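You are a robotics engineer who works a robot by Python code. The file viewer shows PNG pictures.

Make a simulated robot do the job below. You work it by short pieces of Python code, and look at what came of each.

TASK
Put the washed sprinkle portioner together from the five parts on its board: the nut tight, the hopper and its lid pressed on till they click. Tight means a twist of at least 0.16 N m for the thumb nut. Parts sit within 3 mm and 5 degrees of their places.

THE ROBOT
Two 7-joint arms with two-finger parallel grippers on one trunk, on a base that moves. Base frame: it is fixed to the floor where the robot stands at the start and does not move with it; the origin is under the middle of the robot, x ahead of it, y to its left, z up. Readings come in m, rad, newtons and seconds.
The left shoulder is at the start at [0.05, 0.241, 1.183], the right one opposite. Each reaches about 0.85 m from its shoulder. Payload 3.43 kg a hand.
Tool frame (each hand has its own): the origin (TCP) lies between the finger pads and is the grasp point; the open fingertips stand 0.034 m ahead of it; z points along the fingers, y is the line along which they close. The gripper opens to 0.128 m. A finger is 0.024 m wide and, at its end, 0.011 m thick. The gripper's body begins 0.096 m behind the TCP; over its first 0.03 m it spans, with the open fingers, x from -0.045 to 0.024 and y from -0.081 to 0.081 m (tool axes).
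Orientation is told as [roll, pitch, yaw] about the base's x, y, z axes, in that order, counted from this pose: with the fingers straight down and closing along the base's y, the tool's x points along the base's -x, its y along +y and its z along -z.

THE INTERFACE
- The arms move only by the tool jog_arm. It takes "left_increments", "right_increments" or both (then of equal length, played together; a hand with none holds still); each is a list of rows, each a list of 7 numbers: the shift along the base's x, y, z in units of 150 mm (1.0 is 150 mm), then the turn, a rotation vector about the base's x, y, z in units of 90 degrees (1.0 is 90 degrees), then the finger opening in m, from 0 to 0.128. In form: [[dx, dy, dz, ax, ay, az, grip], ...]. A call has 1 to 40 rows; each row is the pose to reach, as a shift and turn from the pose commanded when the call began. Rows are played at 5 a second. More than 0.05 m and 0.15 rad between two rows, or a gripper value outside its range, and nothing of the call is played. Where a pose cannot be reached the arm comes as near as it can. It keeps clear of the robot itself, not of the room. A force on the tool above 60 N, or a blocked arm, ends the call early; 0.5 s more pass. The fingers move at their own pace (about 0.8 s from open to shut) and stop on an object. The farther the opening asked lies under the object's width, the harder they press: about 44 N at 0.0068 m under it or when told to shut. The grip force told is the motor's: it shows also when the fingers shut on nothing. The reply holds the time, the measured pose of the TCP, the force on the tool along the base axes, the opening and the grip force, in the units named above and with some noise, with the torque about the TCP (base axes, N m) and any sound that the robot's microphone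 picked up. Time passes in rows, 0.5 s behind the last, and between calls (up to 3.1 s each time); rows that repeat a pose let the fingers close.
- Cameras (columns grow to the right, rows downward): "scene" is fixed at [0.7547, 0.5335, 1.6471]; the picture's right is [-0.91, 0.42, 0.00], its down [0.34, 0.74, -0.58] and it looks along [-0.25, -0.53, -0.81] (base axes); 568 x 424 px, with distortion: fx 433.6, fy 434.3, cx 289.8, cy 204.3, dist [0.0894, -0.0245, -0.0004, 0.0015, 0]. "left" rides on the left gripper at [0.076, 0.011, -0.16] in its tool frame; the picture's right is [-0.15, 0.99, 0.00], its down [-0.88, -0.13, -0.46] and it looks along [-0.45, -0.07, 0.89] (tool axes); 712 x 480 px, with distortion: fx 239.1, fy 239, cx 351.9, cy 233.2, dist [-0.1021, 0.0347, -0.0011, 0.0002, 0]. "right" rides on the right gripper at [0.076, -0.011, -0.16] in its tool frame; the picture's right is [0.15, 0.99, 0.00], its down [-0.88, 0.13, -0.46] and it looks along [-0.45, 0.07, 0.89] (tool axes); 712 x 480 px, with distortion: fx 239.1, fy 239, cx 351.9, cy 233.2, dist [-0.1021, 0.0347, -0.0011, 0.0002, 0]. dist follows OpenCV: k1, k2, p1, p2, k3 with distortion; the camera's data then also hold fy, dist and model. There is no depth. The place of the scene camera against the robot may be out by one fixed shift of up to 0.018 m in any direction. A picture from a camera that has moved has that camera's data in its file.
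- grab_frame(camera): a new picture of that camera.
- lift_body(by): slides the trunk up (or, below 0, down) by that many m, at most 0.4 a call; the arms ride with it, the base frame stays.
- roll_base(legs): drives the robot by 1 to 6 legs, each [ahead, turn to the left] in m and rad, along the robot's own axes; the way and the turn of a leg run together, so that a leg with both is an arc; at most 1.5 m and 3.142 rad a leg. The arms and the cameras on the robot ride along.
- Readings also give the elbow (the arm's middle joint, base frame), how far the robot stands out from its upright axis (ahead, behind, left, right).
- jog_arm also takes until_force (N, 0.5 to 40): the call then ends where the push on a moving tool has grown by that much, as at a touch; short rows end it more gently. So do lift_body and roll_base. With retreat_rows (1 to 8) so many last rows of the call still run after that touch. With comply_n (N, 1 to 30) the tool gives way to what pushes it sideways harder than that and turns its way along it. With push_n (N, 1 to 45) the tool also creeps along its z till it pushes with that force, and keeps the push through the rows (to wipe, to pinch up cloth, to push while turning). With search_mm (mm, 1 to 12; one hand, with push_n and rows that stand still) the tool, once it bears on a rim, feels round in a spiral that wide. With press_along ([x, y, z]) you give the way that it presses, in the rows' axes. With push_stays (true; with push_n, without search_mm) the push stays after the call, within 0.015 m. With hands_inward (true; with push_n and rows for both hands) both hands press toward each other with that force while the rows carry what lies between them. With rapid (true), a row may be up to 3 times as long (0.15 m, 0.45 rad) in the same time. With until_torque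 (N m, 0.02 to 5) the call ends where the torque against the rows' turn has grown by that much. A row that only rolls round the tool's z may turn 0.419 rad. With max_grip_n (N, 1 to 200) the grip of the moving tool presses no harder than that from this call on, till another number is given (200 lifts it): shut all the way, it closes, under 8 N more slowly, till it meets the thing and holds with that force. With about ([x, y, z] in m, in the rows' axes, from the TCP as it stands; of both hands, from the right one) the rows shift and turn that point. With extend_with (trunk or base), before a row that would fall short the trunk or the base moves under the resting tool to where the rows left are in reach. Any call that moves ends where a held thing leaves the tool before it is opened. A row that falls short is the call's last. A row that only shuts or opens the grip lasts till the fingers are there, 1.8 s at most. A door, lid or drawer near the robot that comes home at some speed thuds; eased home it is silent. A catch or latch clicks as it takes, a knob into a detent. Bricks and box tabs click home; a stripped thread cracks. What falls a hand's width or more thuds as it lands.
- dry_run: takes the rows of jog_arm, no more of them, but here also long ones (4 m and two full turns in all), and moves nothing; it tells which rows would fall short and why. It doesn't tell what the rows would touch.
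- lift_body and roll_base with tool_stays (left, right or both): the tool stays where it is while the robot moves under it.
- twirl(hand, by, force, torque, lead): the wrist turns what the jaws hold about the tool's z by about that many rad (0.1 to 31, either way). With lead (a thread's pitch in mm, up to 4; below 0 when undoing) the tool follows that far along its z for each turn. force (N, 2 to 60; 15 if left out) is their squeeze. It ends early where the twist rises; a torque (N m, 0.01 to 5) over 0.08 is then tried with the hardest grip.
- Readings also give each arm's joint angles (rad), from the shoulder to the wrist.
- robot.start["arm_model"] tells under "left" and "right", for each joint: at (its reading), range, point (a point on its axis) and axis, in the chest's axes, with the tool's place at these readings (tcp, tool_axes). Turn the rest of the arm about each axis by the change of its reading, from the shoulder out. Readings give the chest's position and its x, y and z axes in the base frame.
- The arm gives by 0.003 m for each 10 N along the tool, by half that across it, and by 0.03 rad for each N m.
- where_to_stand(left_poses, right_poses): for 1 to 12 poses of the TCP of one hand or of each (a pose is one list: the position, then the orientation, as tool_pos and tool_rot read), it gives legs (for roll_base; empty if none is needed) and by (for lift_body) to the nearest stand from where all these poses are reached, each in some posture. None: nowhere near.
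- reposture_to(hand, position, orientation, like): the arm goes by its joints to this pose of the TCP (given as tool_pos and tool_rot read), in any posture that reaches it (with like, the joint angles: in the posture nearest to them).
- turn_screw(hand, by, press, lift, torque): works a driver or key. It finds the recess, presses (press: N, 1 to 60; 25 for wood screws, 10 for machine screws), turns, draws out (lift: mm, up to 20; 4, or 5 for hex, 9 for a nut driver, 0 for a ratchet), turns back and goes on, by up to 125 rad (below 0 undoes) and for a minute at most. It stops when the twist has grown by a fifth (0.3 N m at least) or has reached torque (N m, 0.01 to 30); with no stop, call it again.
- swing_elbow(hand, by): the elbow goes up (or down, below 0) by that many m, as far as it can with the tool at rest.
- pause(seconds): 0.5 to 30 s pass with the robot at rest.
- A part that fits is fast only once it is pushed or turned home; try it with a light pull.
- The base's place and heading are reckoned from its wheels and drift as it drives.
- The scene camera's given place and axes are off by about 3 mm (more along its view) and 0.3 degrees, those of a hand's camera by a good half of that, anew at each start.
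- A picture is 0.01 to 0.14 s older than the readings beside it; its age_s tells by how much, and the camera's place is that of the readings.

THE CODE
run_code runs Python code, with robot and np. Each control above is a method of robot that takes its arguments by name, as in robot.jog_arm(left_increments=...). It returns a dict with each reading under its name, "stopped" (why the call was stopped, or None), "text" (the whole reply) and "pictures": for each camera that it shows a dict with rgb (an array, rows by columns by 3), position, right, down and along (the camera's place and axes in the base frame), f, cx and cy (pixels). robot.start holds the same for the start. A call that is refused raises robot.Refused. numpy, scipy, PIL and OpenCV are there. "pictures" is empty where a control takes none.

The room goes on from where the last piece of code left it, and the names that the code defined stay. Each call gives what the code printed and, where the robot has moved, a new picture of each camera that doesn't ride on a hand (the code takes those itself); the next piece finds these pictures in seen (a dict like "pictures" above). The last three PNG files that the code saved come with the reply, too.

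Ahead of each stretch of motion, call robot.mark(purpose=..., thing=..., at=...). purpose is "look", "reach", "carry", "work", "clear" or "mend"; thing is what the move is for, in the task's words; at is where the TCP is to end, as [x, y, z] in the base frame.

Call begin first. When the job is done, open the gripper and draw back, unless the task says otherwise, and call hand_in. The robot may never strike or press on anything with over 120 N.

Request:
begin()

```text
The code runs in /workdir/runs/start0.
t: 0.0
left_tool_pos: [0.4021, 0.2822, 1.1513]
left_tool_rot: [-0.003, -0.001, -0.001]
left_contact_force: [0.3, 0.0, 0.1]
left_torque: [0.0, 0.0, -0.01]
left_grip_width: 0.1281
left_gripper_force: 0.1
left_joint angles: [-0.372, 2.381, 0.642, 1.808, 2.32, -1.501, 0.625]
left_elbow: [0.1496, 0.447, 1.3942]
right_tool_pos: [0.2926, -0.0873, 1.1585]
right_tool_rot: [-0.001, -0.001, 0.0]
right_contact_force: [-0.1, 0.7, -0.3]
right_torque: [-0.01, 0.03, -0.04]
right_grip_width: 0.1278
right_gripper_force: 0.1
right_joint angles: [1.868, 0.459, -1.115, 2.028, -1.037, 1.944, -1.405]
right_elbow: [0.3202, -0.3615, 1.2771]
trunk travel left (down, up): [-0.354, 0.047]
robot x, y, heading: [-0.0014, -0.0011, 0.005]
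stands out: [0.449, 0.28, 0.521, 0.429]
chest position: [-0.0004, -0.0007, 1.1837]
chest axes: [[1.0, 0.0, 0.0], [0.0, 1.0, 0.0], [0.0, 0.0, 1.0]]
at 0 s; pictures: scene
```

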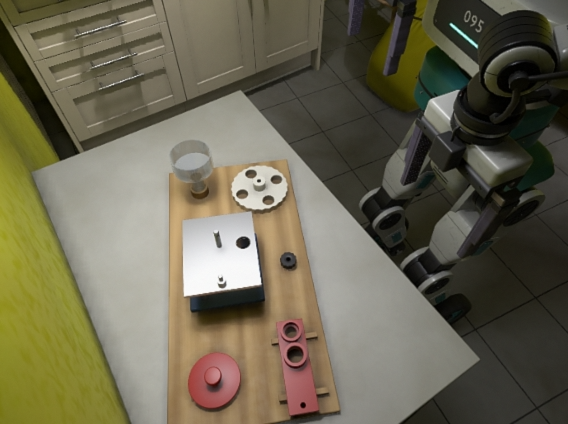

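```python
from PIL import Image
import cv2
print(robot.start.keys())
for k,v in robot.start.items():
    if k not in('pictures','text'): print(k,v)
def save(p,name,s=2,crop=None):
    im=Image.fromarray(p['rgb'])
    if crop: im=im.crop(crop)
    im=im.resize((int(im.width*s),int(im.height*s)),Image.LANCZOS); im.save(name)
P={}
for c in ['scene','left','right']:
    r=robot.grab_frame(camera=c)
    P[c]=r['pictures'][c]
    print({k:v for k,v in P[c].items() if k!='rgb'})
save(P['scene'],'s.png',4,(140,120,370,424))
save(P['left'],'l.png',2);save(P['right'],'r.png',2)
```

```text
dict_keys(['stopped', 'text', 't', 'left_tool_pos', 'left_tool_rot', 'left_contact_force', 'left_torque', 'left_grip_width', 'left_gripper_force', 'left_joint angles', 'left_elbow', 'right_tool_pos', 'right_tool_rot', 'right_contact_force', 'right_torque', 'right_grip_width', 'right_gripper_force', 'right_joint angles', 'right_elbow', 'trunk travel left (down, up)', 'robot x, y, heading', 'stands out', 'chest position', 'chest axes', 'pictures', 'arm_model'])
stopped None
t 0.0
left_tool_pos [0.4021, 0.2822, 1.1513]
left_tool_rot [-0.003, -0.001, -0.001]
left_contact_force [0.3, 0.0, 0.1]
left_torque [0.0, 0.0, -0.01]
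left_grip_width 0.1281
left_gripper_force 0.1
left_joint angles [-0.372, 2.381, 0.642, 1.808, 2.32, -1.501, 0.625]
left_elbow [0.1496, 0.447, 1.3942]
right_tool_pos [0.2926, -0.0873, 1.1585]
right_tool_rot [-0.001, -0.001, 0.0]
right_contact_force [-0.1, 0.7, -0.3]
right_torque [-0.01, 0.03, -0.04]
right_grip_width 0.1278
right_gripper_force 0.1
right_joint angles [1.868, 0.459, -1.115, 2.028, -1.037, 1.944, -1.405]
right_elbow [0.3202, -0.3615, 1.2771]
trunk travel left (down, up) [-0.354, 0.047]
robot x, y, heading [-0.0014, -0.0011, 0.005]
stands out [0.449, 0.28, 0.521, 0.429]
chest position [-0.0004, -0.0007, 1.1837]
chest axes [[1.0, 0.0, 0.0], [0.0, 1.0, 0.0], [0.0, 0.0, 1.0]]
arm_model {'left': {'at': [-0.37193, 2.3815, 0.64158, 1.80764, 2.31954, -1.50133, 0.6243], 'range': [[-1.15192, 2.96706], [-0.40143, 2.56563], [-2.56563, 2.56563], [0.03491, 2.51327], [-2.86234, 2.86234], [-2.00713, 2.00713], [-3.00197, 3.00197]], 'point': [[0.05, 0.1767, 0.0], [0.05, 0.2411, 0.0], [0.0745, 0.3052, 0.0628], [0.1496, 0.4461, 0.2112], [0.2366, 0.4014, 0.2182], [0.4017, 0.2824, 0.2043], [0.4017, 0.2823, 0.1493]], 'axis': [[0.0, -1.0, 0.0], [0.9316, 0.0, -0.3635], [-0.2634, -0.689, -0.6752], [0.3568, 0.5806, -0.7318], [-0.8094, 0.5833, 0.0681], [-0.5846, -0.8113, 0.0014], [-0.0001, 0.0019, 1.0]], 'slides': [False, False, False, False, False, False, False], 'tcp': [0.4018, 0.282, -0.0317], 'tool_axes': [[-1.0, 0.0001, -0.0001], [0.0001, 1.0, -0.0019], [0.0001, -0.0019, -1.0]]}, 'right': {'at': [1.8682, 0.45832, -1.11492, 2.02842, -1.03707, 1.94465, -1.40429], 'range': [[-1.15192, 2.96706], [-0.40143, 2.56563], [-2.56563, 2.56563], [0.03491, 2.51327], [-2.86234, 2.86234], [-2.00713, 2.00713], [-3.00197, 3.00197]], 'point': [[0.05, -0.1768, 0.0], [0.05, -0.2412, 0.0], [0.1297, -0.2823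, 0.0244], [0.3208, -0.3622, 0.0922], [0.3236, -0.2749, 0.1368], [0.2923, -0.0877, 0.2115], [0.2922, -0.0876, 0.1565]], 'axis': [[0.0, -1.0, 0.0], [0.2931, 0.0, -0.9561], [0.8574, -0.4425, 0.2628], [-0.4494, -0.3948, 0.8014], [-0.1538, 0.9179, 0.3659], [-0.9862, -0.1654, 0.0003], [-0.0004, 0.0007, -1.0]], 'slides': [False, False, False, False, False, False, False], 'tcp': [0.2922, -0.0875, -0.0245], 'tool_axes': [[-1.0, 0.0004, 0.0004], [0.0004, 1.0, 0.0007], [-0.0004, 0.0007, -1.0]]}}
{'position': array([0.7547, 0.5335, 1.6471]), 'right': array([-0.9071,  0.4209,  0.    ]), 'down': array([ 0.3418,  0.7368, -0.5834]), 'along': array([-0.2455, -0.5292, -0.8122]), 'f': 433.6, 'cx': 289.8, 'cy': 204.3, 'fy': 434.3, 'dist': array([ 0.0894, -0.0245, -0.0004,  0.0015,  0.    ]), 'model': 'radial', 'age_s': 0.08}
{'position': array([0.3253, 0.2927, 1.3102]), 'right': array([ 0.1473,  0.9891, -0.0015]), 'down': array([ 0.8802, -0.1303,  0.4563]), 'along': array([ 0.4511, -0.0685, -0.8898]), 'f': 239.1, 'cx': 351.9, 'cy': 233.2, 'fy': 239.0, 'dist': array([-0.1021,  0.0347, -0.0011,  0.0002,  0.    ]), 'model': 'radial', 'age_s': 0.105}
{'position': array([ 0.2169, -0.0987,  1.3178]), 'right': array([-1.444e-01,  9.895e-01,  6.000e-04]), 'down': array([0.8812, 0.1284, 0.455 ]), 'along': array([ 0.4502,  0.0662, -0.8905]), 'f': 239.1, 'cx': 351.9, 'cy': 233.2, 'fy': 239.0, 'dist': array([-0.1021,  0.0347, -0.0011,  0.0002,  0.    ]), 'model': 'radial', 'age_s': 0.078}
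at 0 s; pictures: s.png, l.png, r.png
```

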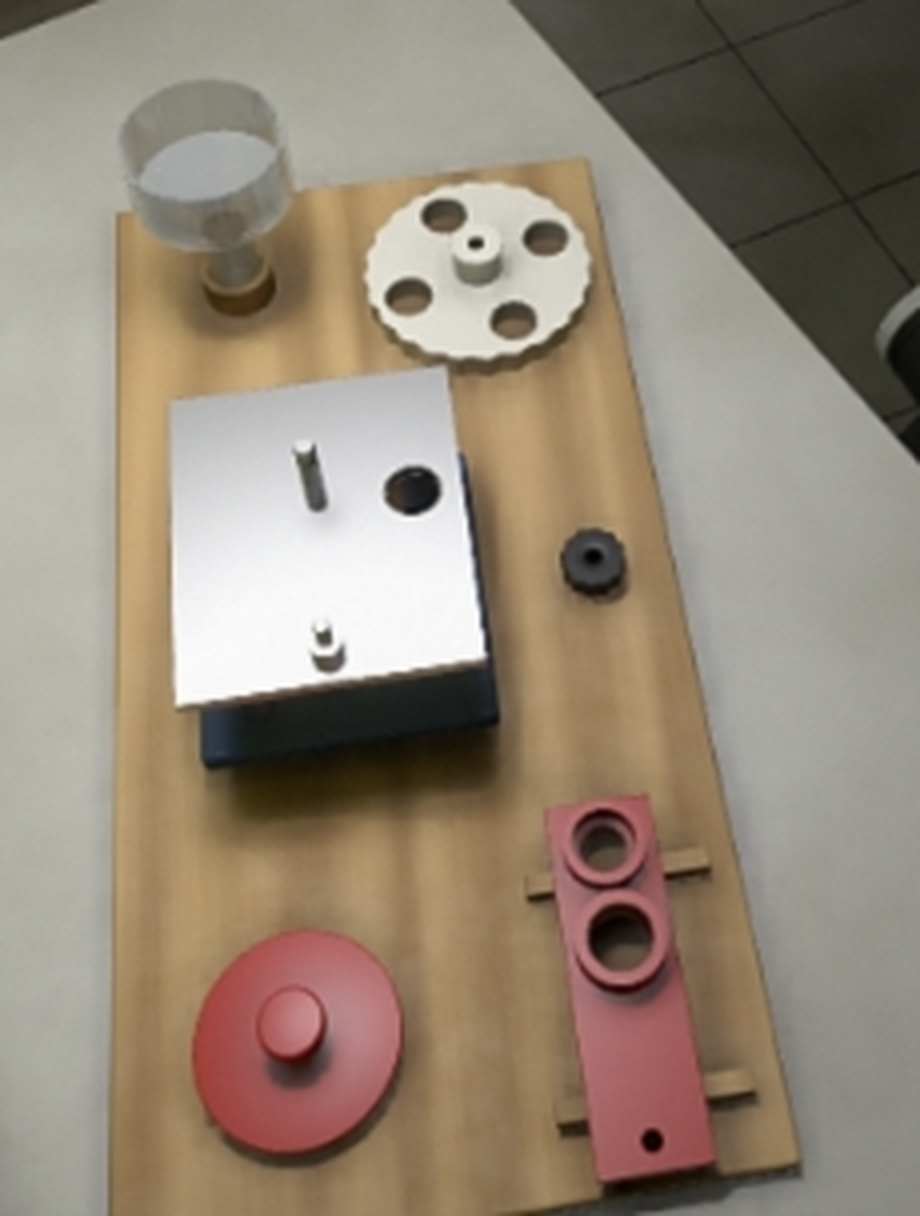

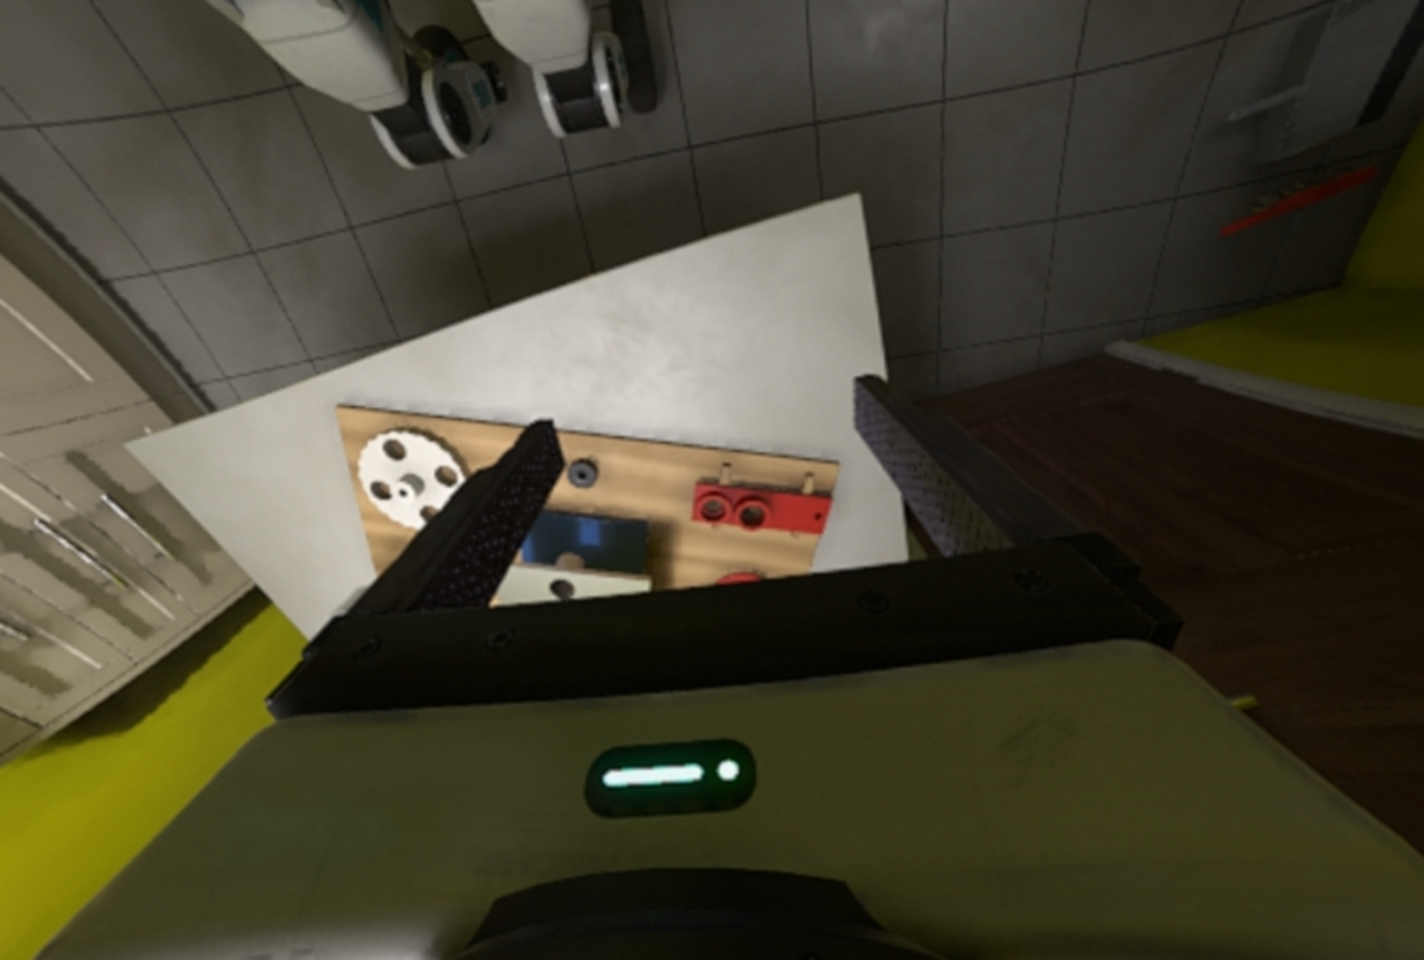

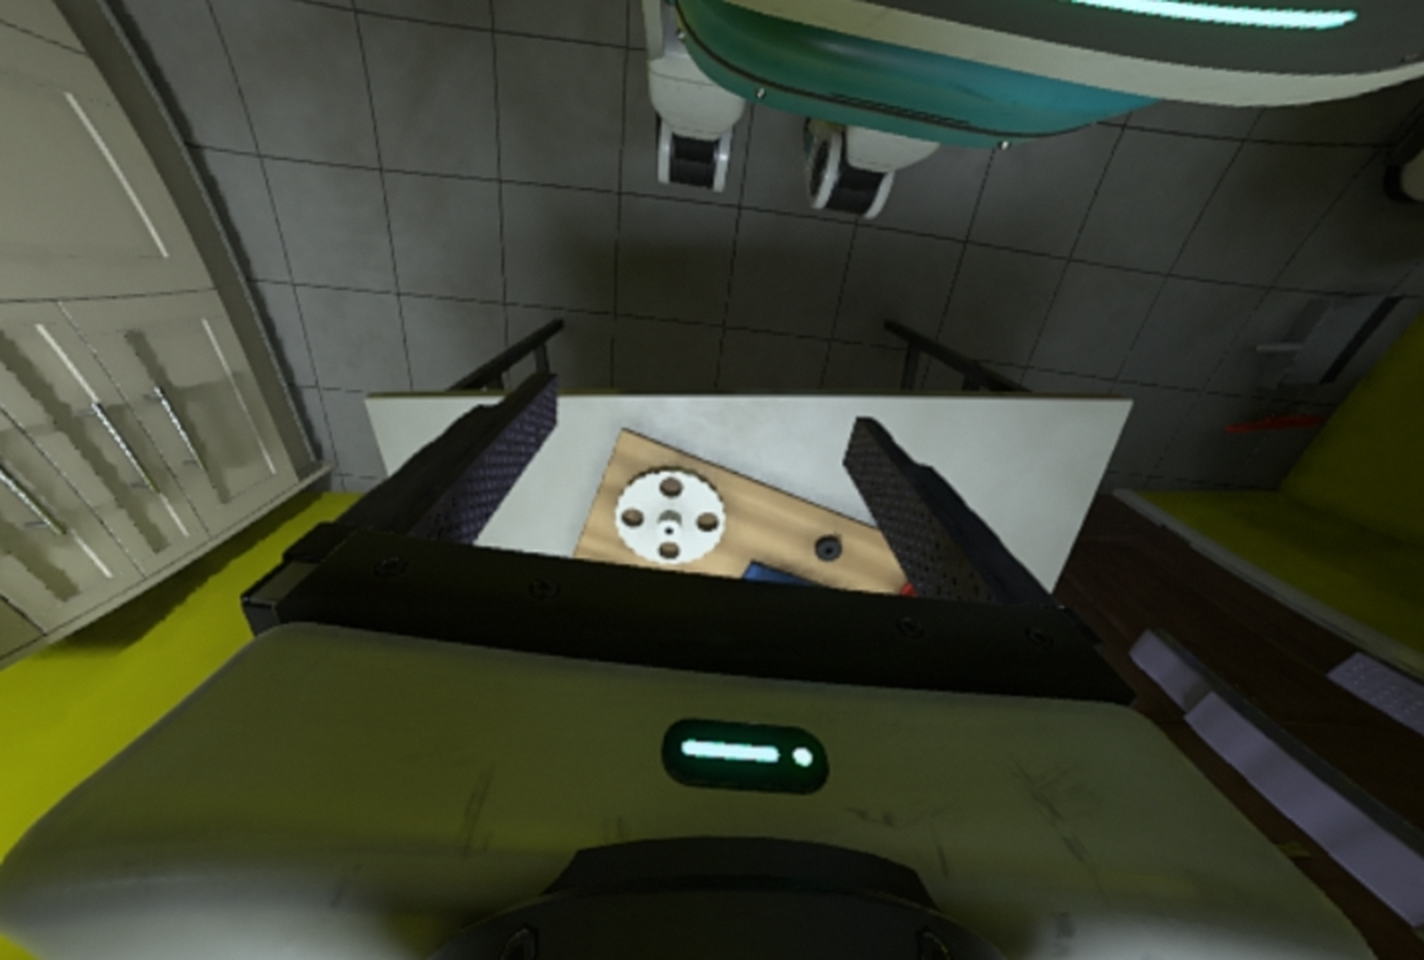

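```python
def grab(c,n=6):
    ims=[]
    for i in range(n):
        p=robot.grab_frame(camera=c)['pictures'][c]; ims.append(p['rgb'].astype(float))
    p=dict(p); p['rgb']=np.clip(np.mean(ims,0)+.5,0,255).astype(np.uint8); return p
def KD(p): return np.array([[p['f'],0,p['cx']],[0,p['fy'],p['cy']],[0,0,1.]]),np.array(p['dist'],float)
def RM(p): return np.array([p['right'],p['down'],p['along']],float).T
def ray(p,u,v):
    K,D=KD(p)
    x=cv2.undistortPointsIter(np.array([[[u,v]]],float),K,D,None,None,(3,100,1e-9))[0,0]
    d=RM(p)@np.array([x[0],x[1],1]); return np.array(p['position'],float),d/np.linalg.norm(d)
def onz(p,u,v,z):
    o,d=ray(p,u,v); return o+d*(z-o[2])/d[2]
def proj(p,X):
    K,D=KD(p); X=np.atleast_2d(X); c=(X-p['position'])@RM(p)
    return cv2.projectPoints(c.astype(float),np.zeros(3),np.zeros(3),K,D)[0][:,0]
def tri(*obs):
    A=np.zeros((3,3));b=np.zeros(3);R=[]
    for p,u,v in obs:
        o,d=ray(p,u,v);M=np.eye(3)-np.outer(d,d);A+=M;b+=M@o;R.append((o,M))
    X=np.linalg.solve(A,b); return X,[round(float(np.linalg.norm(M@(X-o))),4) for o,M in R]
from PIL import ImageDraw
def zoom(p,name,box,s=8,step=10,pts=None,gam=1.0):
    a=p['rgb']
    if gam!=1: a=(255*(a/255.)**gam).astype(np.uint8)
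    im=Image.fromarray(a).crop(box); im=im.resize((im.width*s,im.height*s),Image.BICUBIC)
    d=ImageDraw.Draw(im)
    for u in range((box[0]//step+1)*step,box[2],step):
        x=(u-box[0]+.5)*s; d.line([x,0,x,8],fill=(0,255,255)); d.text((x+2,8),str(u),fill=(0,255,255))
    for v in range((box[1]//step+1)*step,box[3],step):
        y=(v-box[1]+.5)*s; d.line([0,y,8,y],fill=(0,255,255)); d.text((10,y-4),str(v),fill=(0,255,255))
    if pts is not None:
        for u,v in pts:
            x=(u-box[0]+.5)*s;y=(v-box[1]+.5)*s; d.ellipse([x-1,y-1,x+1,y+1],fill=(0,255,0))
    im.save(name)
np.set_printoptions(precision=4,suppress=True)
S0=grab('scene',10);L0=grab('left',10);R0=grab('right',10)
zoom(S0,'s.png',(160,130,310,320),7)
zoom(L0,'l.png',(160,190,430,320),6)
zoom(R0,'r.png',(280,200,470,310),8)
```

```text
at 0 s; pictures: s.png, l.png, r.png
```

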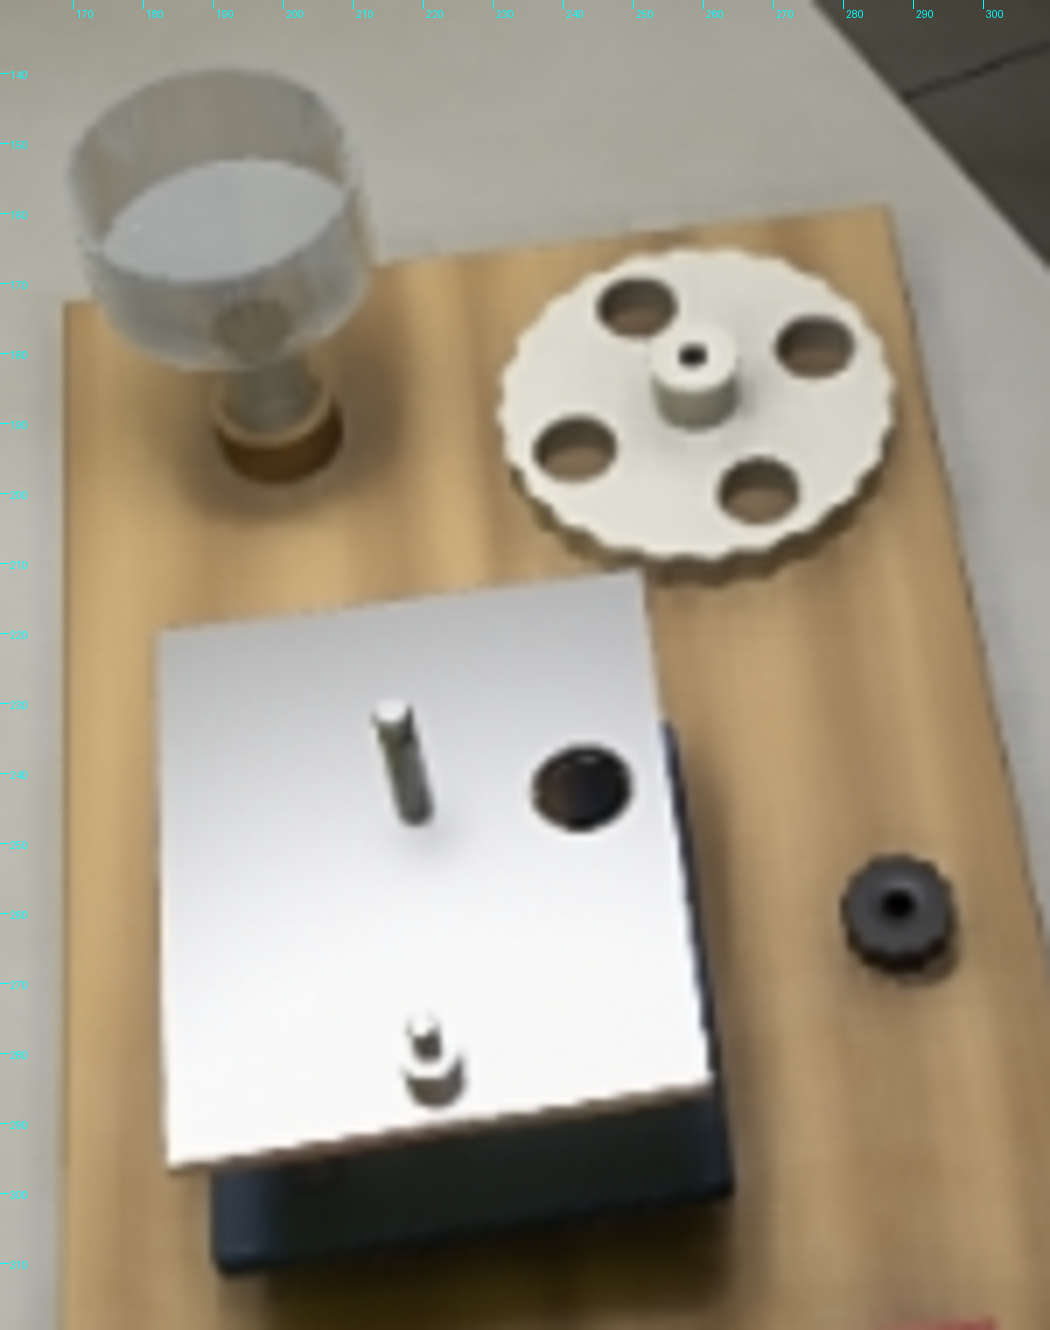

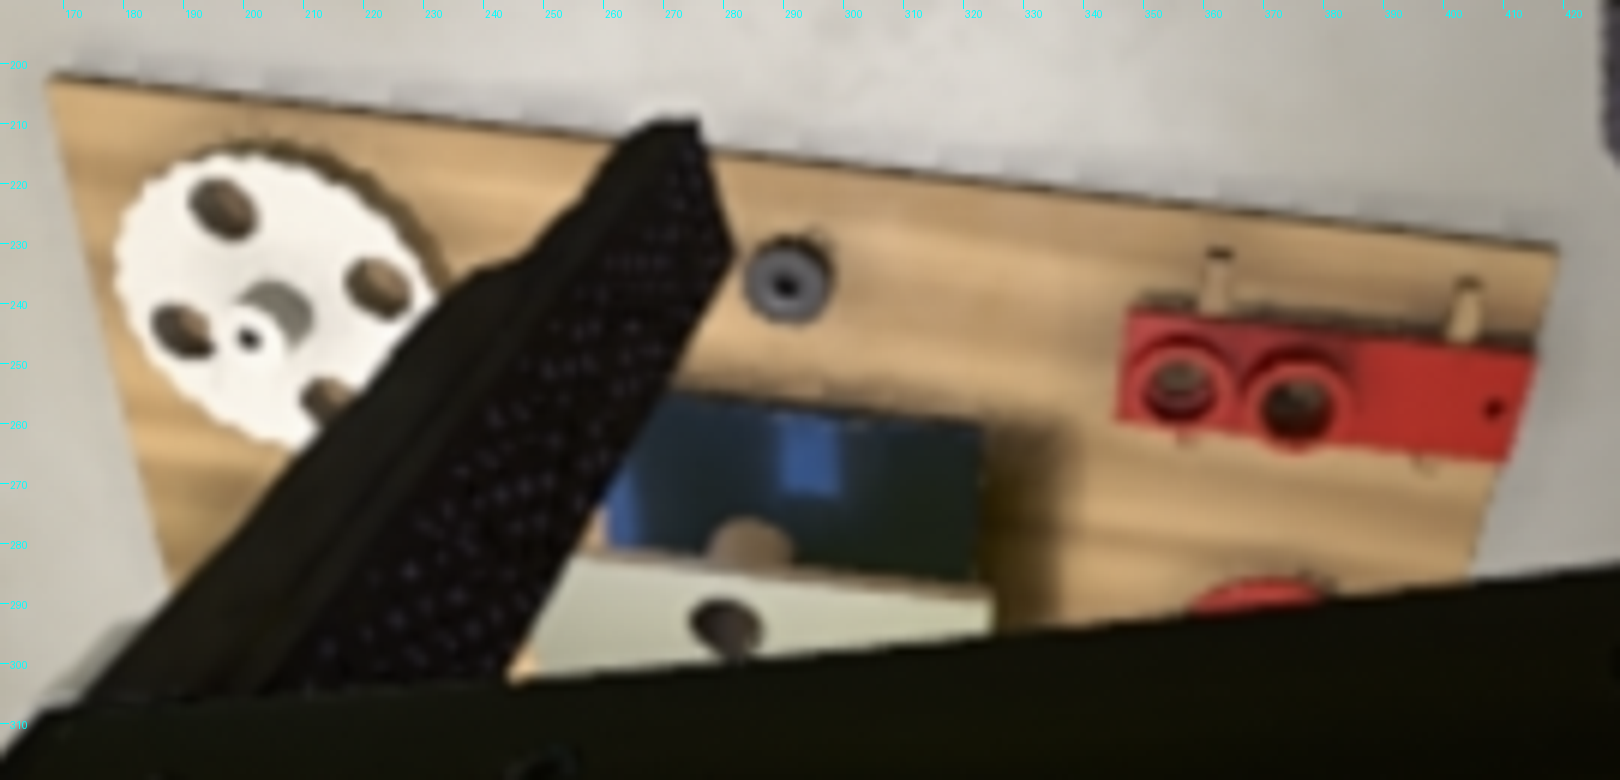

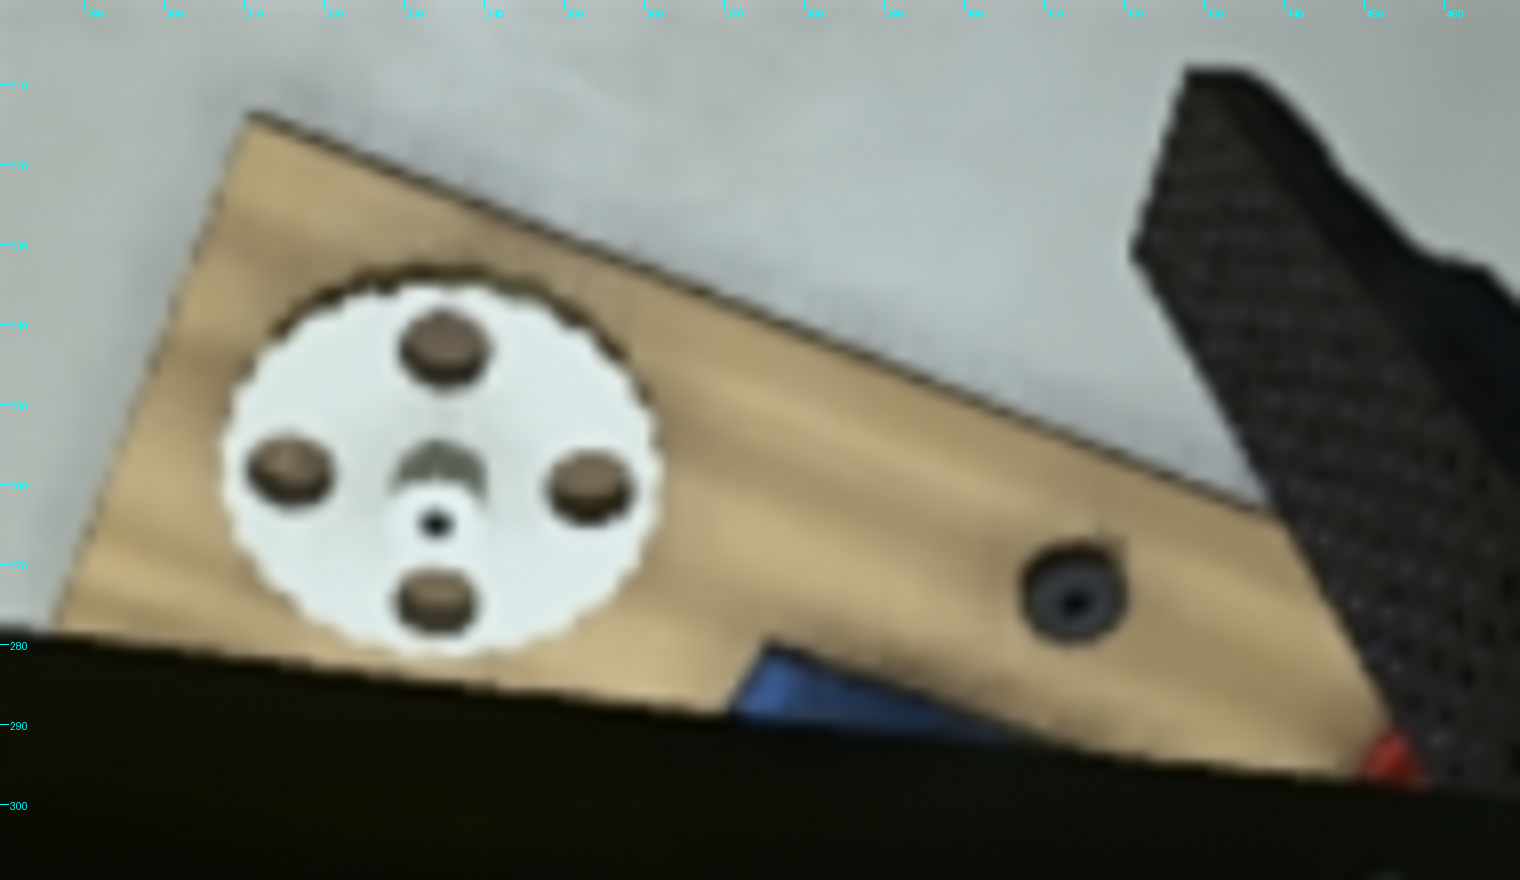

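```python
zoom(S0,'s.png',(170,300,350,424),9)
def zp(box,s): return lambda x,y:(box[0]+x/s-.5,box[1]+y/s-.5)
zs=zp((160,130),7);zl=zp((160,190),6);zr=zp((280,200),8)
C={'hub':(zs(692,355),zl(248,339),zr(435,523)),
'h1':(zs(814,346),zl(223,209),zr(444,350)),
'h2':(zs(637,307),zl(183,332),zr(290,472)),
'h3':(zs(758,491),zl(379,289),zr(590,489)),
'nut':(zs(897,904),zl(787,286),zr(1075,601)),
'corner':(zs(888,206),zl(47,78),zr(248,116))}
A=[];b=[]
for k,(s,l,r) in C.items():
    X,e=tri((L0,*l),(R0,*r)); print(k,X,e,proj(S0,X)-s, tri((L0,*l),(R0,*r),(S0,*s)))
    o,d=ray(S0,*s);M=np.eye(3)-np.outer(d,d);A.append(M);b.append(M@(X-o));print(M@(X-o))
```

```text
hub [ 0.5409 -0.0938  0.8512] [0.0009, 0.0009] [[ 1.9465 -5.8117]] (array([ 0.5467, -0.0945,  0.841 ]), [0.0065, 0.002, 0.006])
[-0.0089 -0.0079  0.0084]
h1 [ 0.4955 -0.0976  0.828 ] [0.001, 0.001] [[ 1.5857 -5.5932]] (array([ 0.5003, -0.0983,  0.8176]), [0.0065, 0.002, 0.006])
[-0.0081 -0.008   0.0085]
h2 [ 0.5445 -0.1393  0.8287] [0.0009, 0.0009] [[ 1.8763 -5.5918]] (array([ 0.5503, -0.1408,  0.8181]), [0.0065, 0.002, 0.0061])
[-0.0089 -0.0078  0.0085]
h3 [ 0.5376 -0.048   0.8283] [0.0007, 0.0007] [[ 1.7831 -5.9169]] (array([ 0.5433, -0.048 ,  0.8178]), [0.0065, 0.0019, 0.0058])
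[-0.0087 -0.0085  0.0081]
nut [0.5615 0.113  0.8243] [0.0004, 0.0004] [[ 1.3611 -6.0611]] (array([0.5669, 0.1154, 0.8149]), [0.0057, 0.0019, 0.0047])
[-0.0075 -0.0091  0.0062]
corner [ 0.4387 -0.1624  0.8068] [0.001, 0.001] [[ 1.057  -4.9323]] (array([ 0.4421, -0.1637,  0.7968]), [0.006, 0.0018, 0.0059])
[-0.0066 -0.0074  0.0084]
at 0 s; pictures: s.png
```

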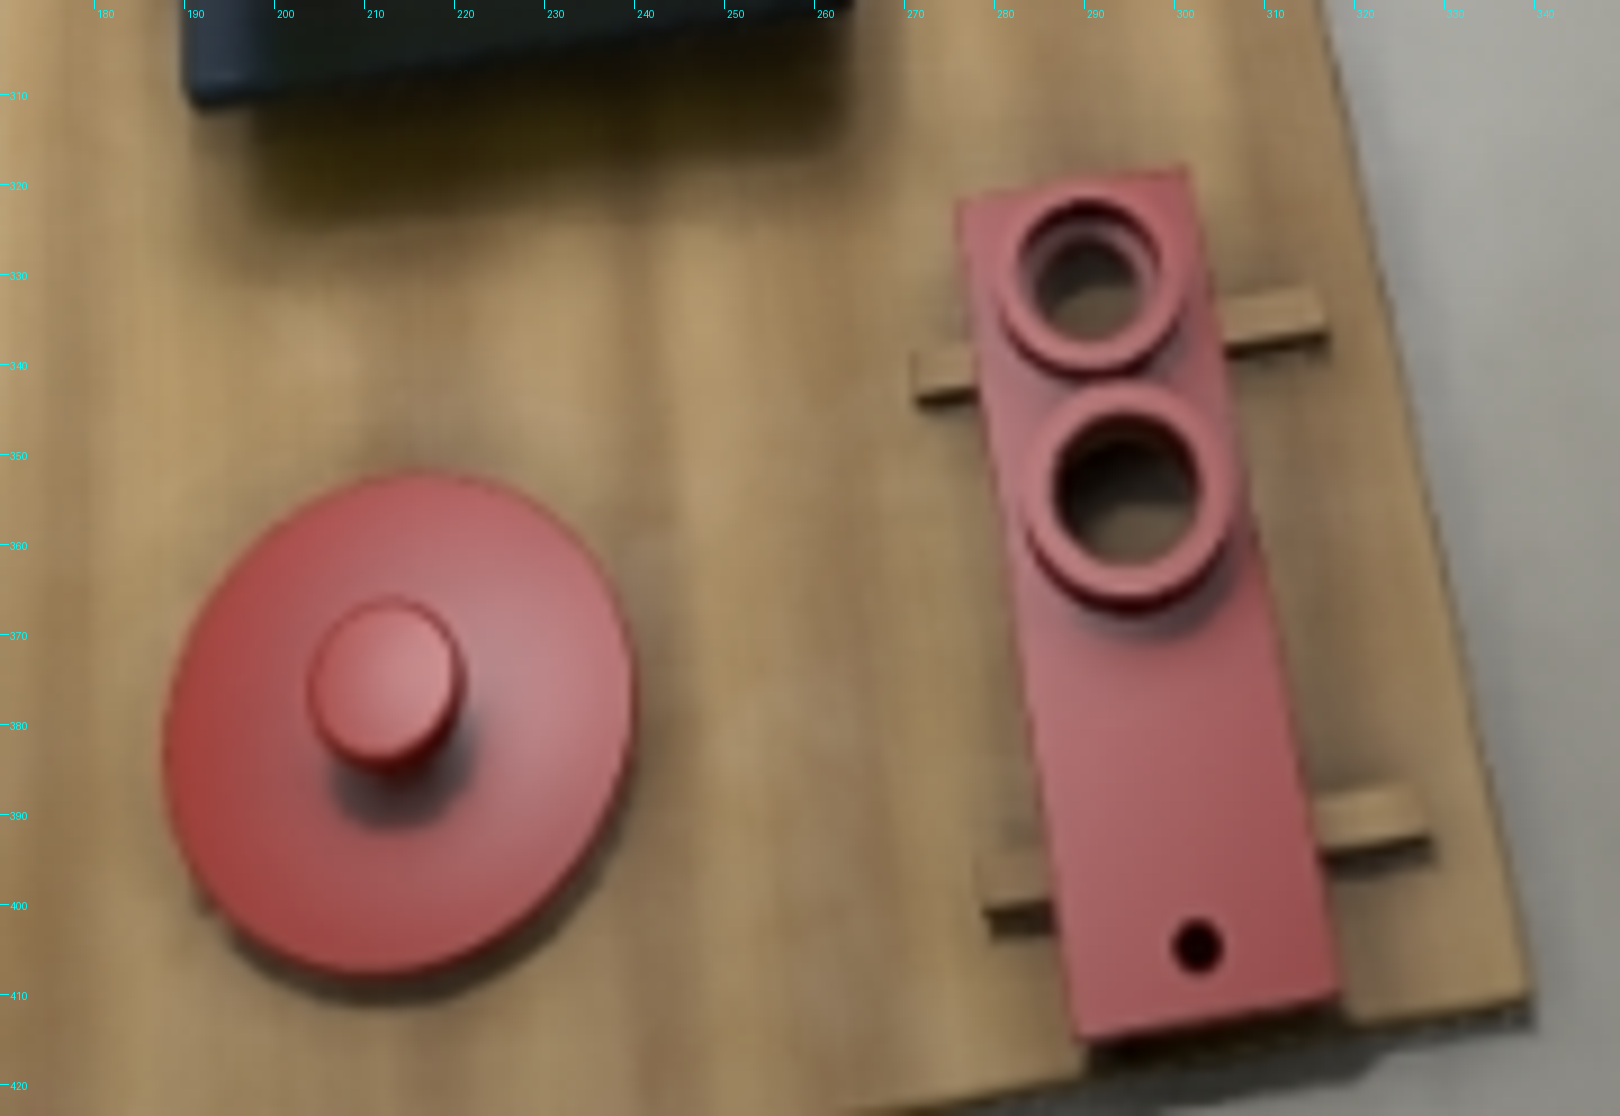

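```python
from scipy.optimize import least_squares
from scipy.spatial.transform import Rotation as Ro
zs2=zp((170,300),9)
C2={'bhole':(zs2(1198,946),zl(1494,408)),'bmid':(zs2(1127,490),zl(1297,408)),'bend':(zs2(1089,271),zl(1178,392)),
'corner2':(zs2(1531,992),zl(1560,250)),'drop':(zs(582,787),zl(727,627)),'pl1':(zs(713,1080),zl(995,598)),
'b1':(zs2(1187,166),zl(1130,311)),'b2':(zs2(956,201),zl(1117,420)),'b3':(zs2(1340,992),zl(1537,352)),'b4':(zs2(1077,1040),zl(1508,461))}
def adj(p,x):
    q=dict(p);R=Ro.from_rotvec(x[3:6]).as_matrix()
    q['position']=p['position']+x[:3]
    for k in('right','down','along'):q[k]=R@p[k]
    return q
keys=list(C)+list(C2)
def res(x):
    cams=[adj(S0,x[:6]),adj(L0,x[6:12]),adj(R0,x[12:18])]
    r=[x[:3]/.012,x[3:6]/.005,x[6:9]/.0015,x[9:12]/.003,x[12:15]/.0015,x[15:18]/.003]
    for i,k in enumerate(keys):
        X=x[18+3*i:21+3*i]
        for c,uv in zip(cams,{**C,**C2}[k]): r.append((proj(c,X)[0]-uv)/.3)
    g=lambda k:x[18+3*keys.index(k)+2]
    r.append(np.array([g('corner')-g('corner2'),g('h1')-g('h2'),g('h1')-g('h3'),g('b1')-g('b3'),g('b2')-g('b4'),g('b1')-g('b2'),g('b1')-g('bhole')])/.0003)
    return np.concatenate(r)
x0=np.concatenate([np.zeros(18)]+[tri(*[(c,*uv) for c,uv in zip((S0,L0,R0),{**C,**C2}[k])])[0] for k in keys])
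so=least_squares(res,x0,x_scale=.001);x=so.x
print(x[:18].reshape(3,6),so.cost)
for i,k in enumerate(keys):print(k,x[18+3*i:21+3*i])
sadj=x[:6].copy();SA=adj(S0,sadj)
zpl=x[18+3*keys.index('drop')+2]
for n,uv in dict(pinbase=(415,810),studbase=(436,1080),c1=(158,632),c2=(640,570),c3=(713,1080),c4=(168,1165)).items(): print(n,onz(SA,*zs(*uv),zpl))
```

```text
[[-0.0067 -0.008   0.0013 -0.0029  0.0008  0.    ]
 [ 0.0004  0.0002  0.0001  0.0007 -0.0003  0.0019]
 [-0.0003 -0.0001 -0.0001  0.0007  0.0006 -0.0013]] 9.843680123390772
hub [ 0.5428 -0.0943  0.8485]
h1 [ 0.4969 -0.0979  0.8257]
h2 [ 0.5464 -0.1401  0.8257]
h3 [ 0.5394 -0.0482  0.8257]
nut [0.5623 0.1134 0.8233]
corner [ 0.4394 -0.1625  0.8053]
bhole [0.6582 0.3828 0.8231]
bmid [0.6362 0.3039 0.8387]
bend [0.6239 0.2589 0.8357]
corner2 [0.6002 0.4144 0.8053]
drop [0.648  0.0902 0.9189]
pl1 [0.6488 0.1877 0.9179]
b1 [0.5926 0.2435 0.8231]
b2 [0.6416 0.2299 0.8231]
b3 [0.6362 0.4012 0.8229]
b4 [0.686  0.3877 0.8231]
pinbase [0.6925 0.0778 0.9189]
studbase [0.7144 0.157  0.9189]
c1 [ 0.7396 -0.0094  0.9189]
c2 [0.6059 0.0287 0.9189]
c3 [0.649  0.1876 0.9189]
c4 [0.784  0.1502 0.9189]
at 0 s; pictures: none, as the robot has not moved
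```

```python
def onvert(p,u,v,xy):
    o,d=ray(p,u,v); t=((np.array(xy)-o[:2])@d[:2])/(d[:2]@d[:2]); return o+t*d
print('spindle top',onvert(SA,*zs(392,712),(0.6925,0.0778)))
print('stud top',onvert(SA,*zs(424,1022),(0.7144,0.157)),'shoulder',onvert(SA,*zs(431,1052),(0.7144,0.157)))
print('hopper holder',onz(SA,*zs(281,435),.8053))
h=onz(SA,*zs(281,435),.8053)
t=onvert(SA,*zs(208,175),h[:2]);print('hopper top',t,np.linalg.norm(onz(SA,*zs(68,190),t[2])-onz(SA,*zs(348,160),t[2])))
print('hopper floor',onvert(SA,*zs(230,265),h[:2]),onvert(SA,*zs(252,330),h[:2]),onvert(SA,*zs(272,398),h[:2]))
for z in(.815,.825):print('lid',onz(SA,*zs2(398,722),z),np.linalg.norm(onz(SA,*zs2(163,760),z)-onz(SA,*zs2(636,685),z)),onvert(SA,*zs2(385,678),onz(SA,*zs2(398,722),z)[:2]))
print('table',[onz(SA,u,v,.795) for u,v in[(242,91),(480,359),(33,172)]])
print('wheels',[onz(SA,u,v,.1) for u,v in[(365,200),(405,265),(380,225),(425,290)]])
y=-.27
Lp=[[.636,.304,.86,0,0,y],[.6925,.078,1.03,0,0,y],[.6925,.078,.97,0,0,y],[.77,.28,.86,0,0,y],[.68,.033,1.13,0,0,y],[.68,.033,1.08,0,0,y]]
Rp=[[.543,-.094,.86,0,0,0.3],[.6925,.078,1.04,0,0,0],[.6925,.078,.965,0,0,0],[.562,.113,.845,0,0,0],[.67,-.13,.91,0,0,0],[.68,.033,1.09,0,0,0]]
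print(robot.where_to_stand(left_poses=Lp,right_poses=Rp))
```

```text
spindle top [0.6919 0.0779 0.9692]
stud top [0.7134 0.1571 0.9513] shoulder [0.7137 0.1571 0.9347]
hopper holder [ 0.6758 -0.1547  0.8053]
hopper top [ 0.6758 -0.1547  0.9385] 0.08620238222063799
hopper floor [ 0.6768 -0.1548  0.896 ] [ 0.6757 -0.1547  0.8626] [ 0.6753 -0.1547  0.8259]
lid [0.7853 0.2765 0.815 ] 0.09445279245058548 [0.7838 0.2763 0.8436]
lid [0.7849 0.2795 0.825 ] 0.09331943119343625 [0.7833 0.2793 0.8533]
table [array([ 0.4434, -0.4697,  0.795 ]), array([0.3146, 0.4444, 0.795 ]), array([ 1.0296, -0.3947,  0.795 ])]
wheels [array([-0.0337, -0.3711,  0.1   ]), array([-0.012, -0.028,  0.1  ]), array([-0.0235, -0.2308,  0.1   ]), array([-0.0202,  0.0926,  0.1   ])]
{'stopped': None, 'text': 'legs: [[0.225, 0.0]]\nby: 0.0', 'legs': [[0.225, 0.0]], 'by': 0.0, 'pictures': {}}
at 0 s; pictures: scene
```

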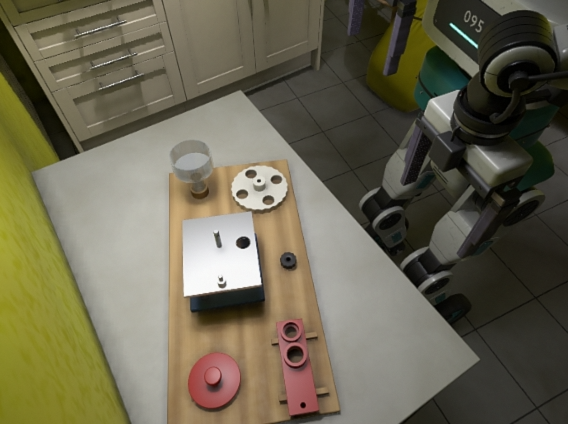

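```python
zoom(S0,'s.png',(330,0,568,330),4,20)
zoom(R0,'r.png',(280,0,712,140),3,20)
zoom(L0,'l.png',(80,0,380,120),4,20)
for uv in[(414,85),(418,62),(412,100),(386,160),(382,185),(430,215),(428,245)]:
    print(uv,[onz(SA,*uv,z) for z in(.5,.7,.8,.95)])
for uv in[(340,10),(380,50),(420,62),(470,70),(347,70),(440,85)]:
    print(uv,[onz(R0,*uv,z) for z in(.5,.7,.8,.95)])
for i in range(6):
    print(robot.where_to_stand(left_poses=[Lp[i]])['text'].replace('\n',' '),robot.where_to_stand(right_poses=[Rp[i]])['text'].replace('\n',' '))
```

```text
(414, 85) [array([-0.2993, -0.5522,  0.5   ]), array([-0.1169, -0.3645,  0.7   ]), array([-0.0257, -0.2706,  0.8   ]), array([ 0.1111, -0.1299,  0.95  ])]
(418, 62) [array([-0.3959, -0.6674,  0.5   ]), array([-0.1967, -0.4597,  0.7   ]), array([-0.0971, -0.3558,  0.8   ]), array([ 0.0523, -0.2   ,  0.95  ])]
(412, 100) [array([-0.2426, -0.4811,  0.5   ]), array([-0.07  , -0.3058,  0.7   ]), array([ 0.0162, -0.2181,  0.8   ]), array([ 0.1456, -0.0867,  0.95  ])]
(386, 160) [array([ 0.0131, -0.2591,  0.5   ]), array([ 0.1411, -0.1225,  0.7   ]), array([ 0.2051, -0.0541,  0.8   ]), array([0.3011, 0.0483, 0.95  ])]
(382, 185) [array([ 0.0848, -0.1696,  0.5   ]), array([ 0.2003, -0.0486,  0.7   ]), array([0.2581, 0.012 , 0.8   ]), array([0.3447, 0.1028, 0.95  ])]
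(430, 215) [array([ 0.0128, -0.0019,  0.5   ]), array([0.1409, 0.09  , 0.7   ]), array([0.2049, 0.1359, 0.8   ]), array([0.3009, 0.2048, 0.95  ])]
(428, 245) [array([0.0835, 0.0866, 0.5   ]), array([0.1992, 0.1631, 0.7   ]), array([0.2571, 0.2013, 0.8   ]), array([0.3439, 0.2586, 0.95  ])]
(340, 10) [array([-0.0394, -0.1685,  0.5   ]), array([ 0.0233, -0.1515,  0.7   ]), array([ 0.0546, -0.1429,  0.8   ]), array([ 0.1016, -0.1301,  0.95  ])]
(380, 50) [array([ 0.0357, -0.0434,  0.5   ]), array([ 0.08  , -0.0569,  0.7   ]), array([ 0.1022, -0.0637,  0.8   ]), array([ 0.1354, -0.0738,  0.95  ])]
(420, 62) [array([0.0464, 0.0778, 0.5   ]), array([0.0881, 0.0346, 0.7   ]), array([0.1089, 0.013 , 0.8   ]), array([ 0.1402, -0.0193,  0.95  ])]
(470, 70) [array([0.0404, 0.2311, 0.5   ]), array([0.0836, 0.1504, 0.7   ]), array([0.1052, 0.1101, 0.8   ]), array([0.1375, 0.0496, 0.95  ])]
(347, 70) [array([ 0.0998, -0.13  ,  0.5   ]), array([ 0.1285, -0.1223,  0.7   ]), array([ 0.1428, -0.1185,  0.8   ]), array([ 0.1643, -0.1128,  0.95  ])]
(440, 85) [array([0.0946, 0.1529, 0.5   ]), array([0.1245, 0.0913, 0.7   ]), array([0.1395, 0.0606, 0.8   ]), array([0.1619, 0.0144, 0.95  ])]
legs: [[0.15, 0.0]] by: 0.0 legs: [[0.075, 0.0]] by: 0.0
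legs: [[0.225, 0.0]] by: 0.0 legs: [[0.0, 0.785], [0.2121, 0.0], [0.0, -0.524]] by: 0.0
legs: [[0.225, 0.0]] by: 0.0 legs: [[0.0, 0.464], [0.1677, 0.0], [0.0, -0.202]] by: 0.0
legs: [[0.225, 0.0]] by: -0.1 legs: [[0.0, 0.464], [0.1677, 0.0], [0.0, -0.464]] by: 0.0
legs: [[0.0, -0.321], [0.2372, 0.0], [0.0, 0.321]] by: 0.0 legs: [[0.15, 0.0]] by: 0.0
legs: [[0.225, 0.0]] by: 0.0 legs: [[0.0, 0.464], [0.1677, 0.0], [0.0, -0.202]] by: 0.0
at 0 s; pictures: scene, s.png, r.png, l.png
```

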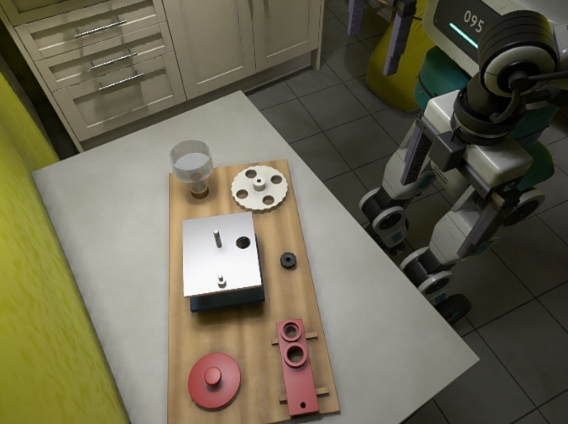

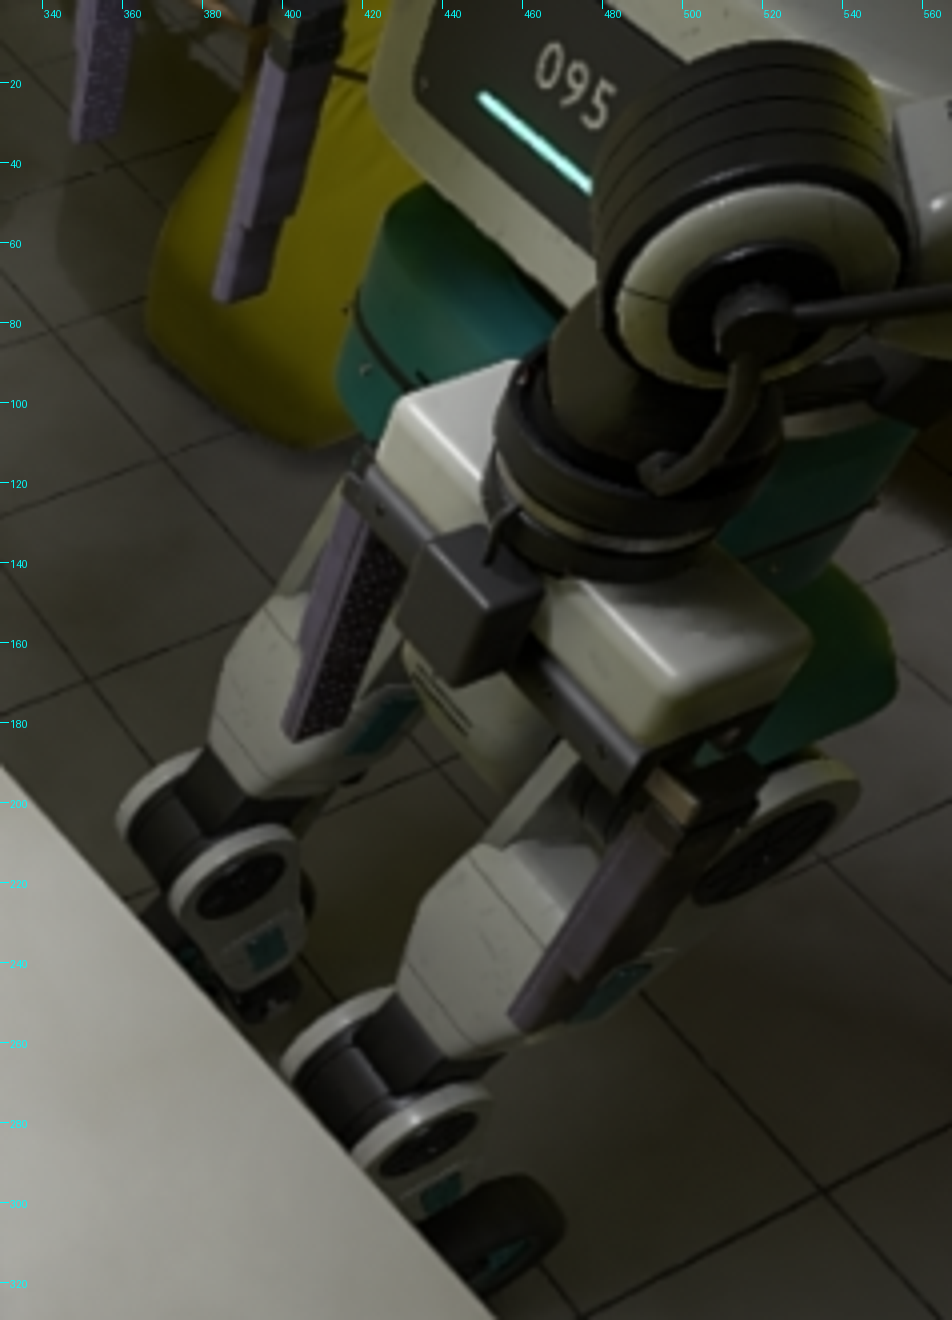

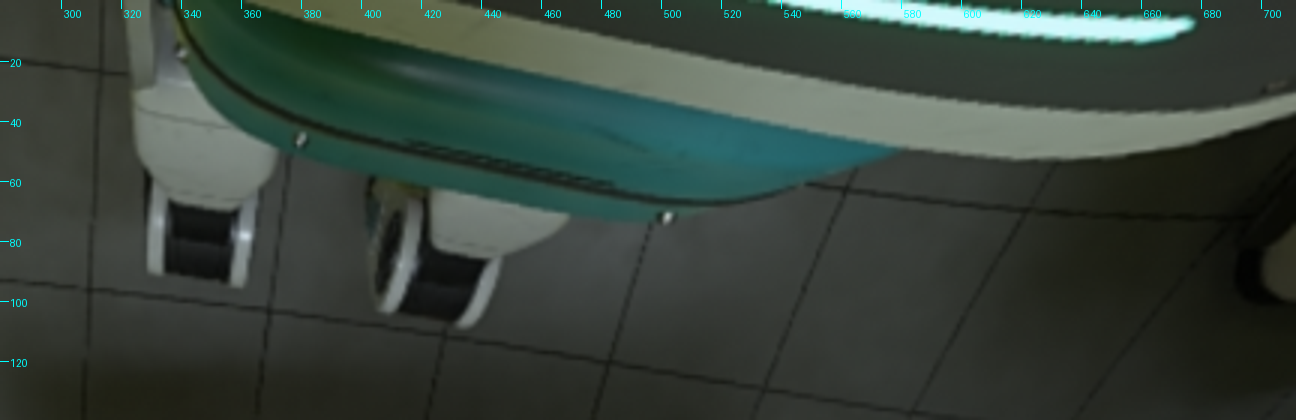

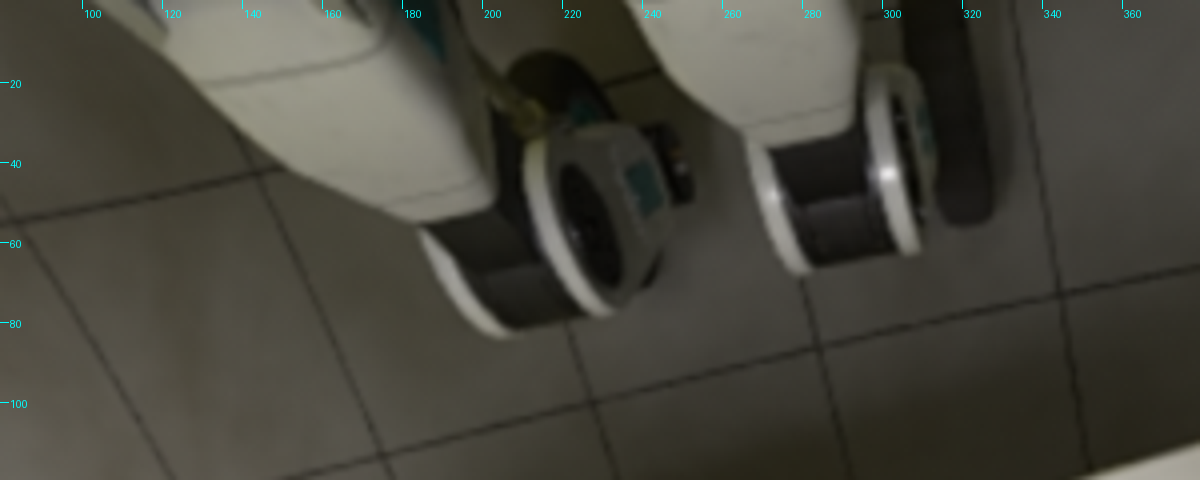

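```python
robot.mark(purpose='reach',thing='portioning wheel',at=[0.503,-0.086,1.158])
r=robot.roll_base(legs=[[0.21,0.0]]);print(r['text'])
L1=grab('left',8);R1=grab('right',8);S1=grab('scene',6)
save(L1,'l.png',2);save(R1,'r.png',2)
```

```text
t: 1.9
left_tool_pos: [0.6157, 0.28, 1.1518]
left_tool_rot: [-0.003, 0.0, -0.006]
left_contact_force: [-0.5, -0.1, 0.2]
left_torque: [0.0, 0.0, 0.0]
left_grip_width: 0.1281
left_gripper_force: 0.0
left_joint angles: [-0.372, 2.382, 0.642, 1.808, 2.32, -1.501, 0.625]
left_elbow: [0.3656, 0.4436, 1.3942]
right_tool_pos: [0.5041, -0.0879, 1.1583]
right_tool_rot: [0.001, 0.003, -0.004]
right_contact_force: [0.2, 1.0, -0.1]
right_torque: [-0.04, 0.02, -0.03]
right_grip_width: 0.1278
right_gripper_force: 0.0
right_joint angles: [1.868, 0.459, -1.115, 2.028, -1.037, 1.944, -1.405]
right_elbow: [0.5285, -0.3651, 1.2725]
trunk travel left (down, up): [-0.354, 0.047]
robot x, y, heading: [0.2119, -0.0007, -0.005]
stands out: [0.45, 0.28, 0.521, 0.429]
chest position: [0.2129, 0.001, 1.1813]
chest axes: [[1.0, -0.0049, -0.0006], [0.0049, 1.0, 0.0], [0.0006, 0.0, 1.0]]
at 2 s; pictures: scene, l.png, r.png
```

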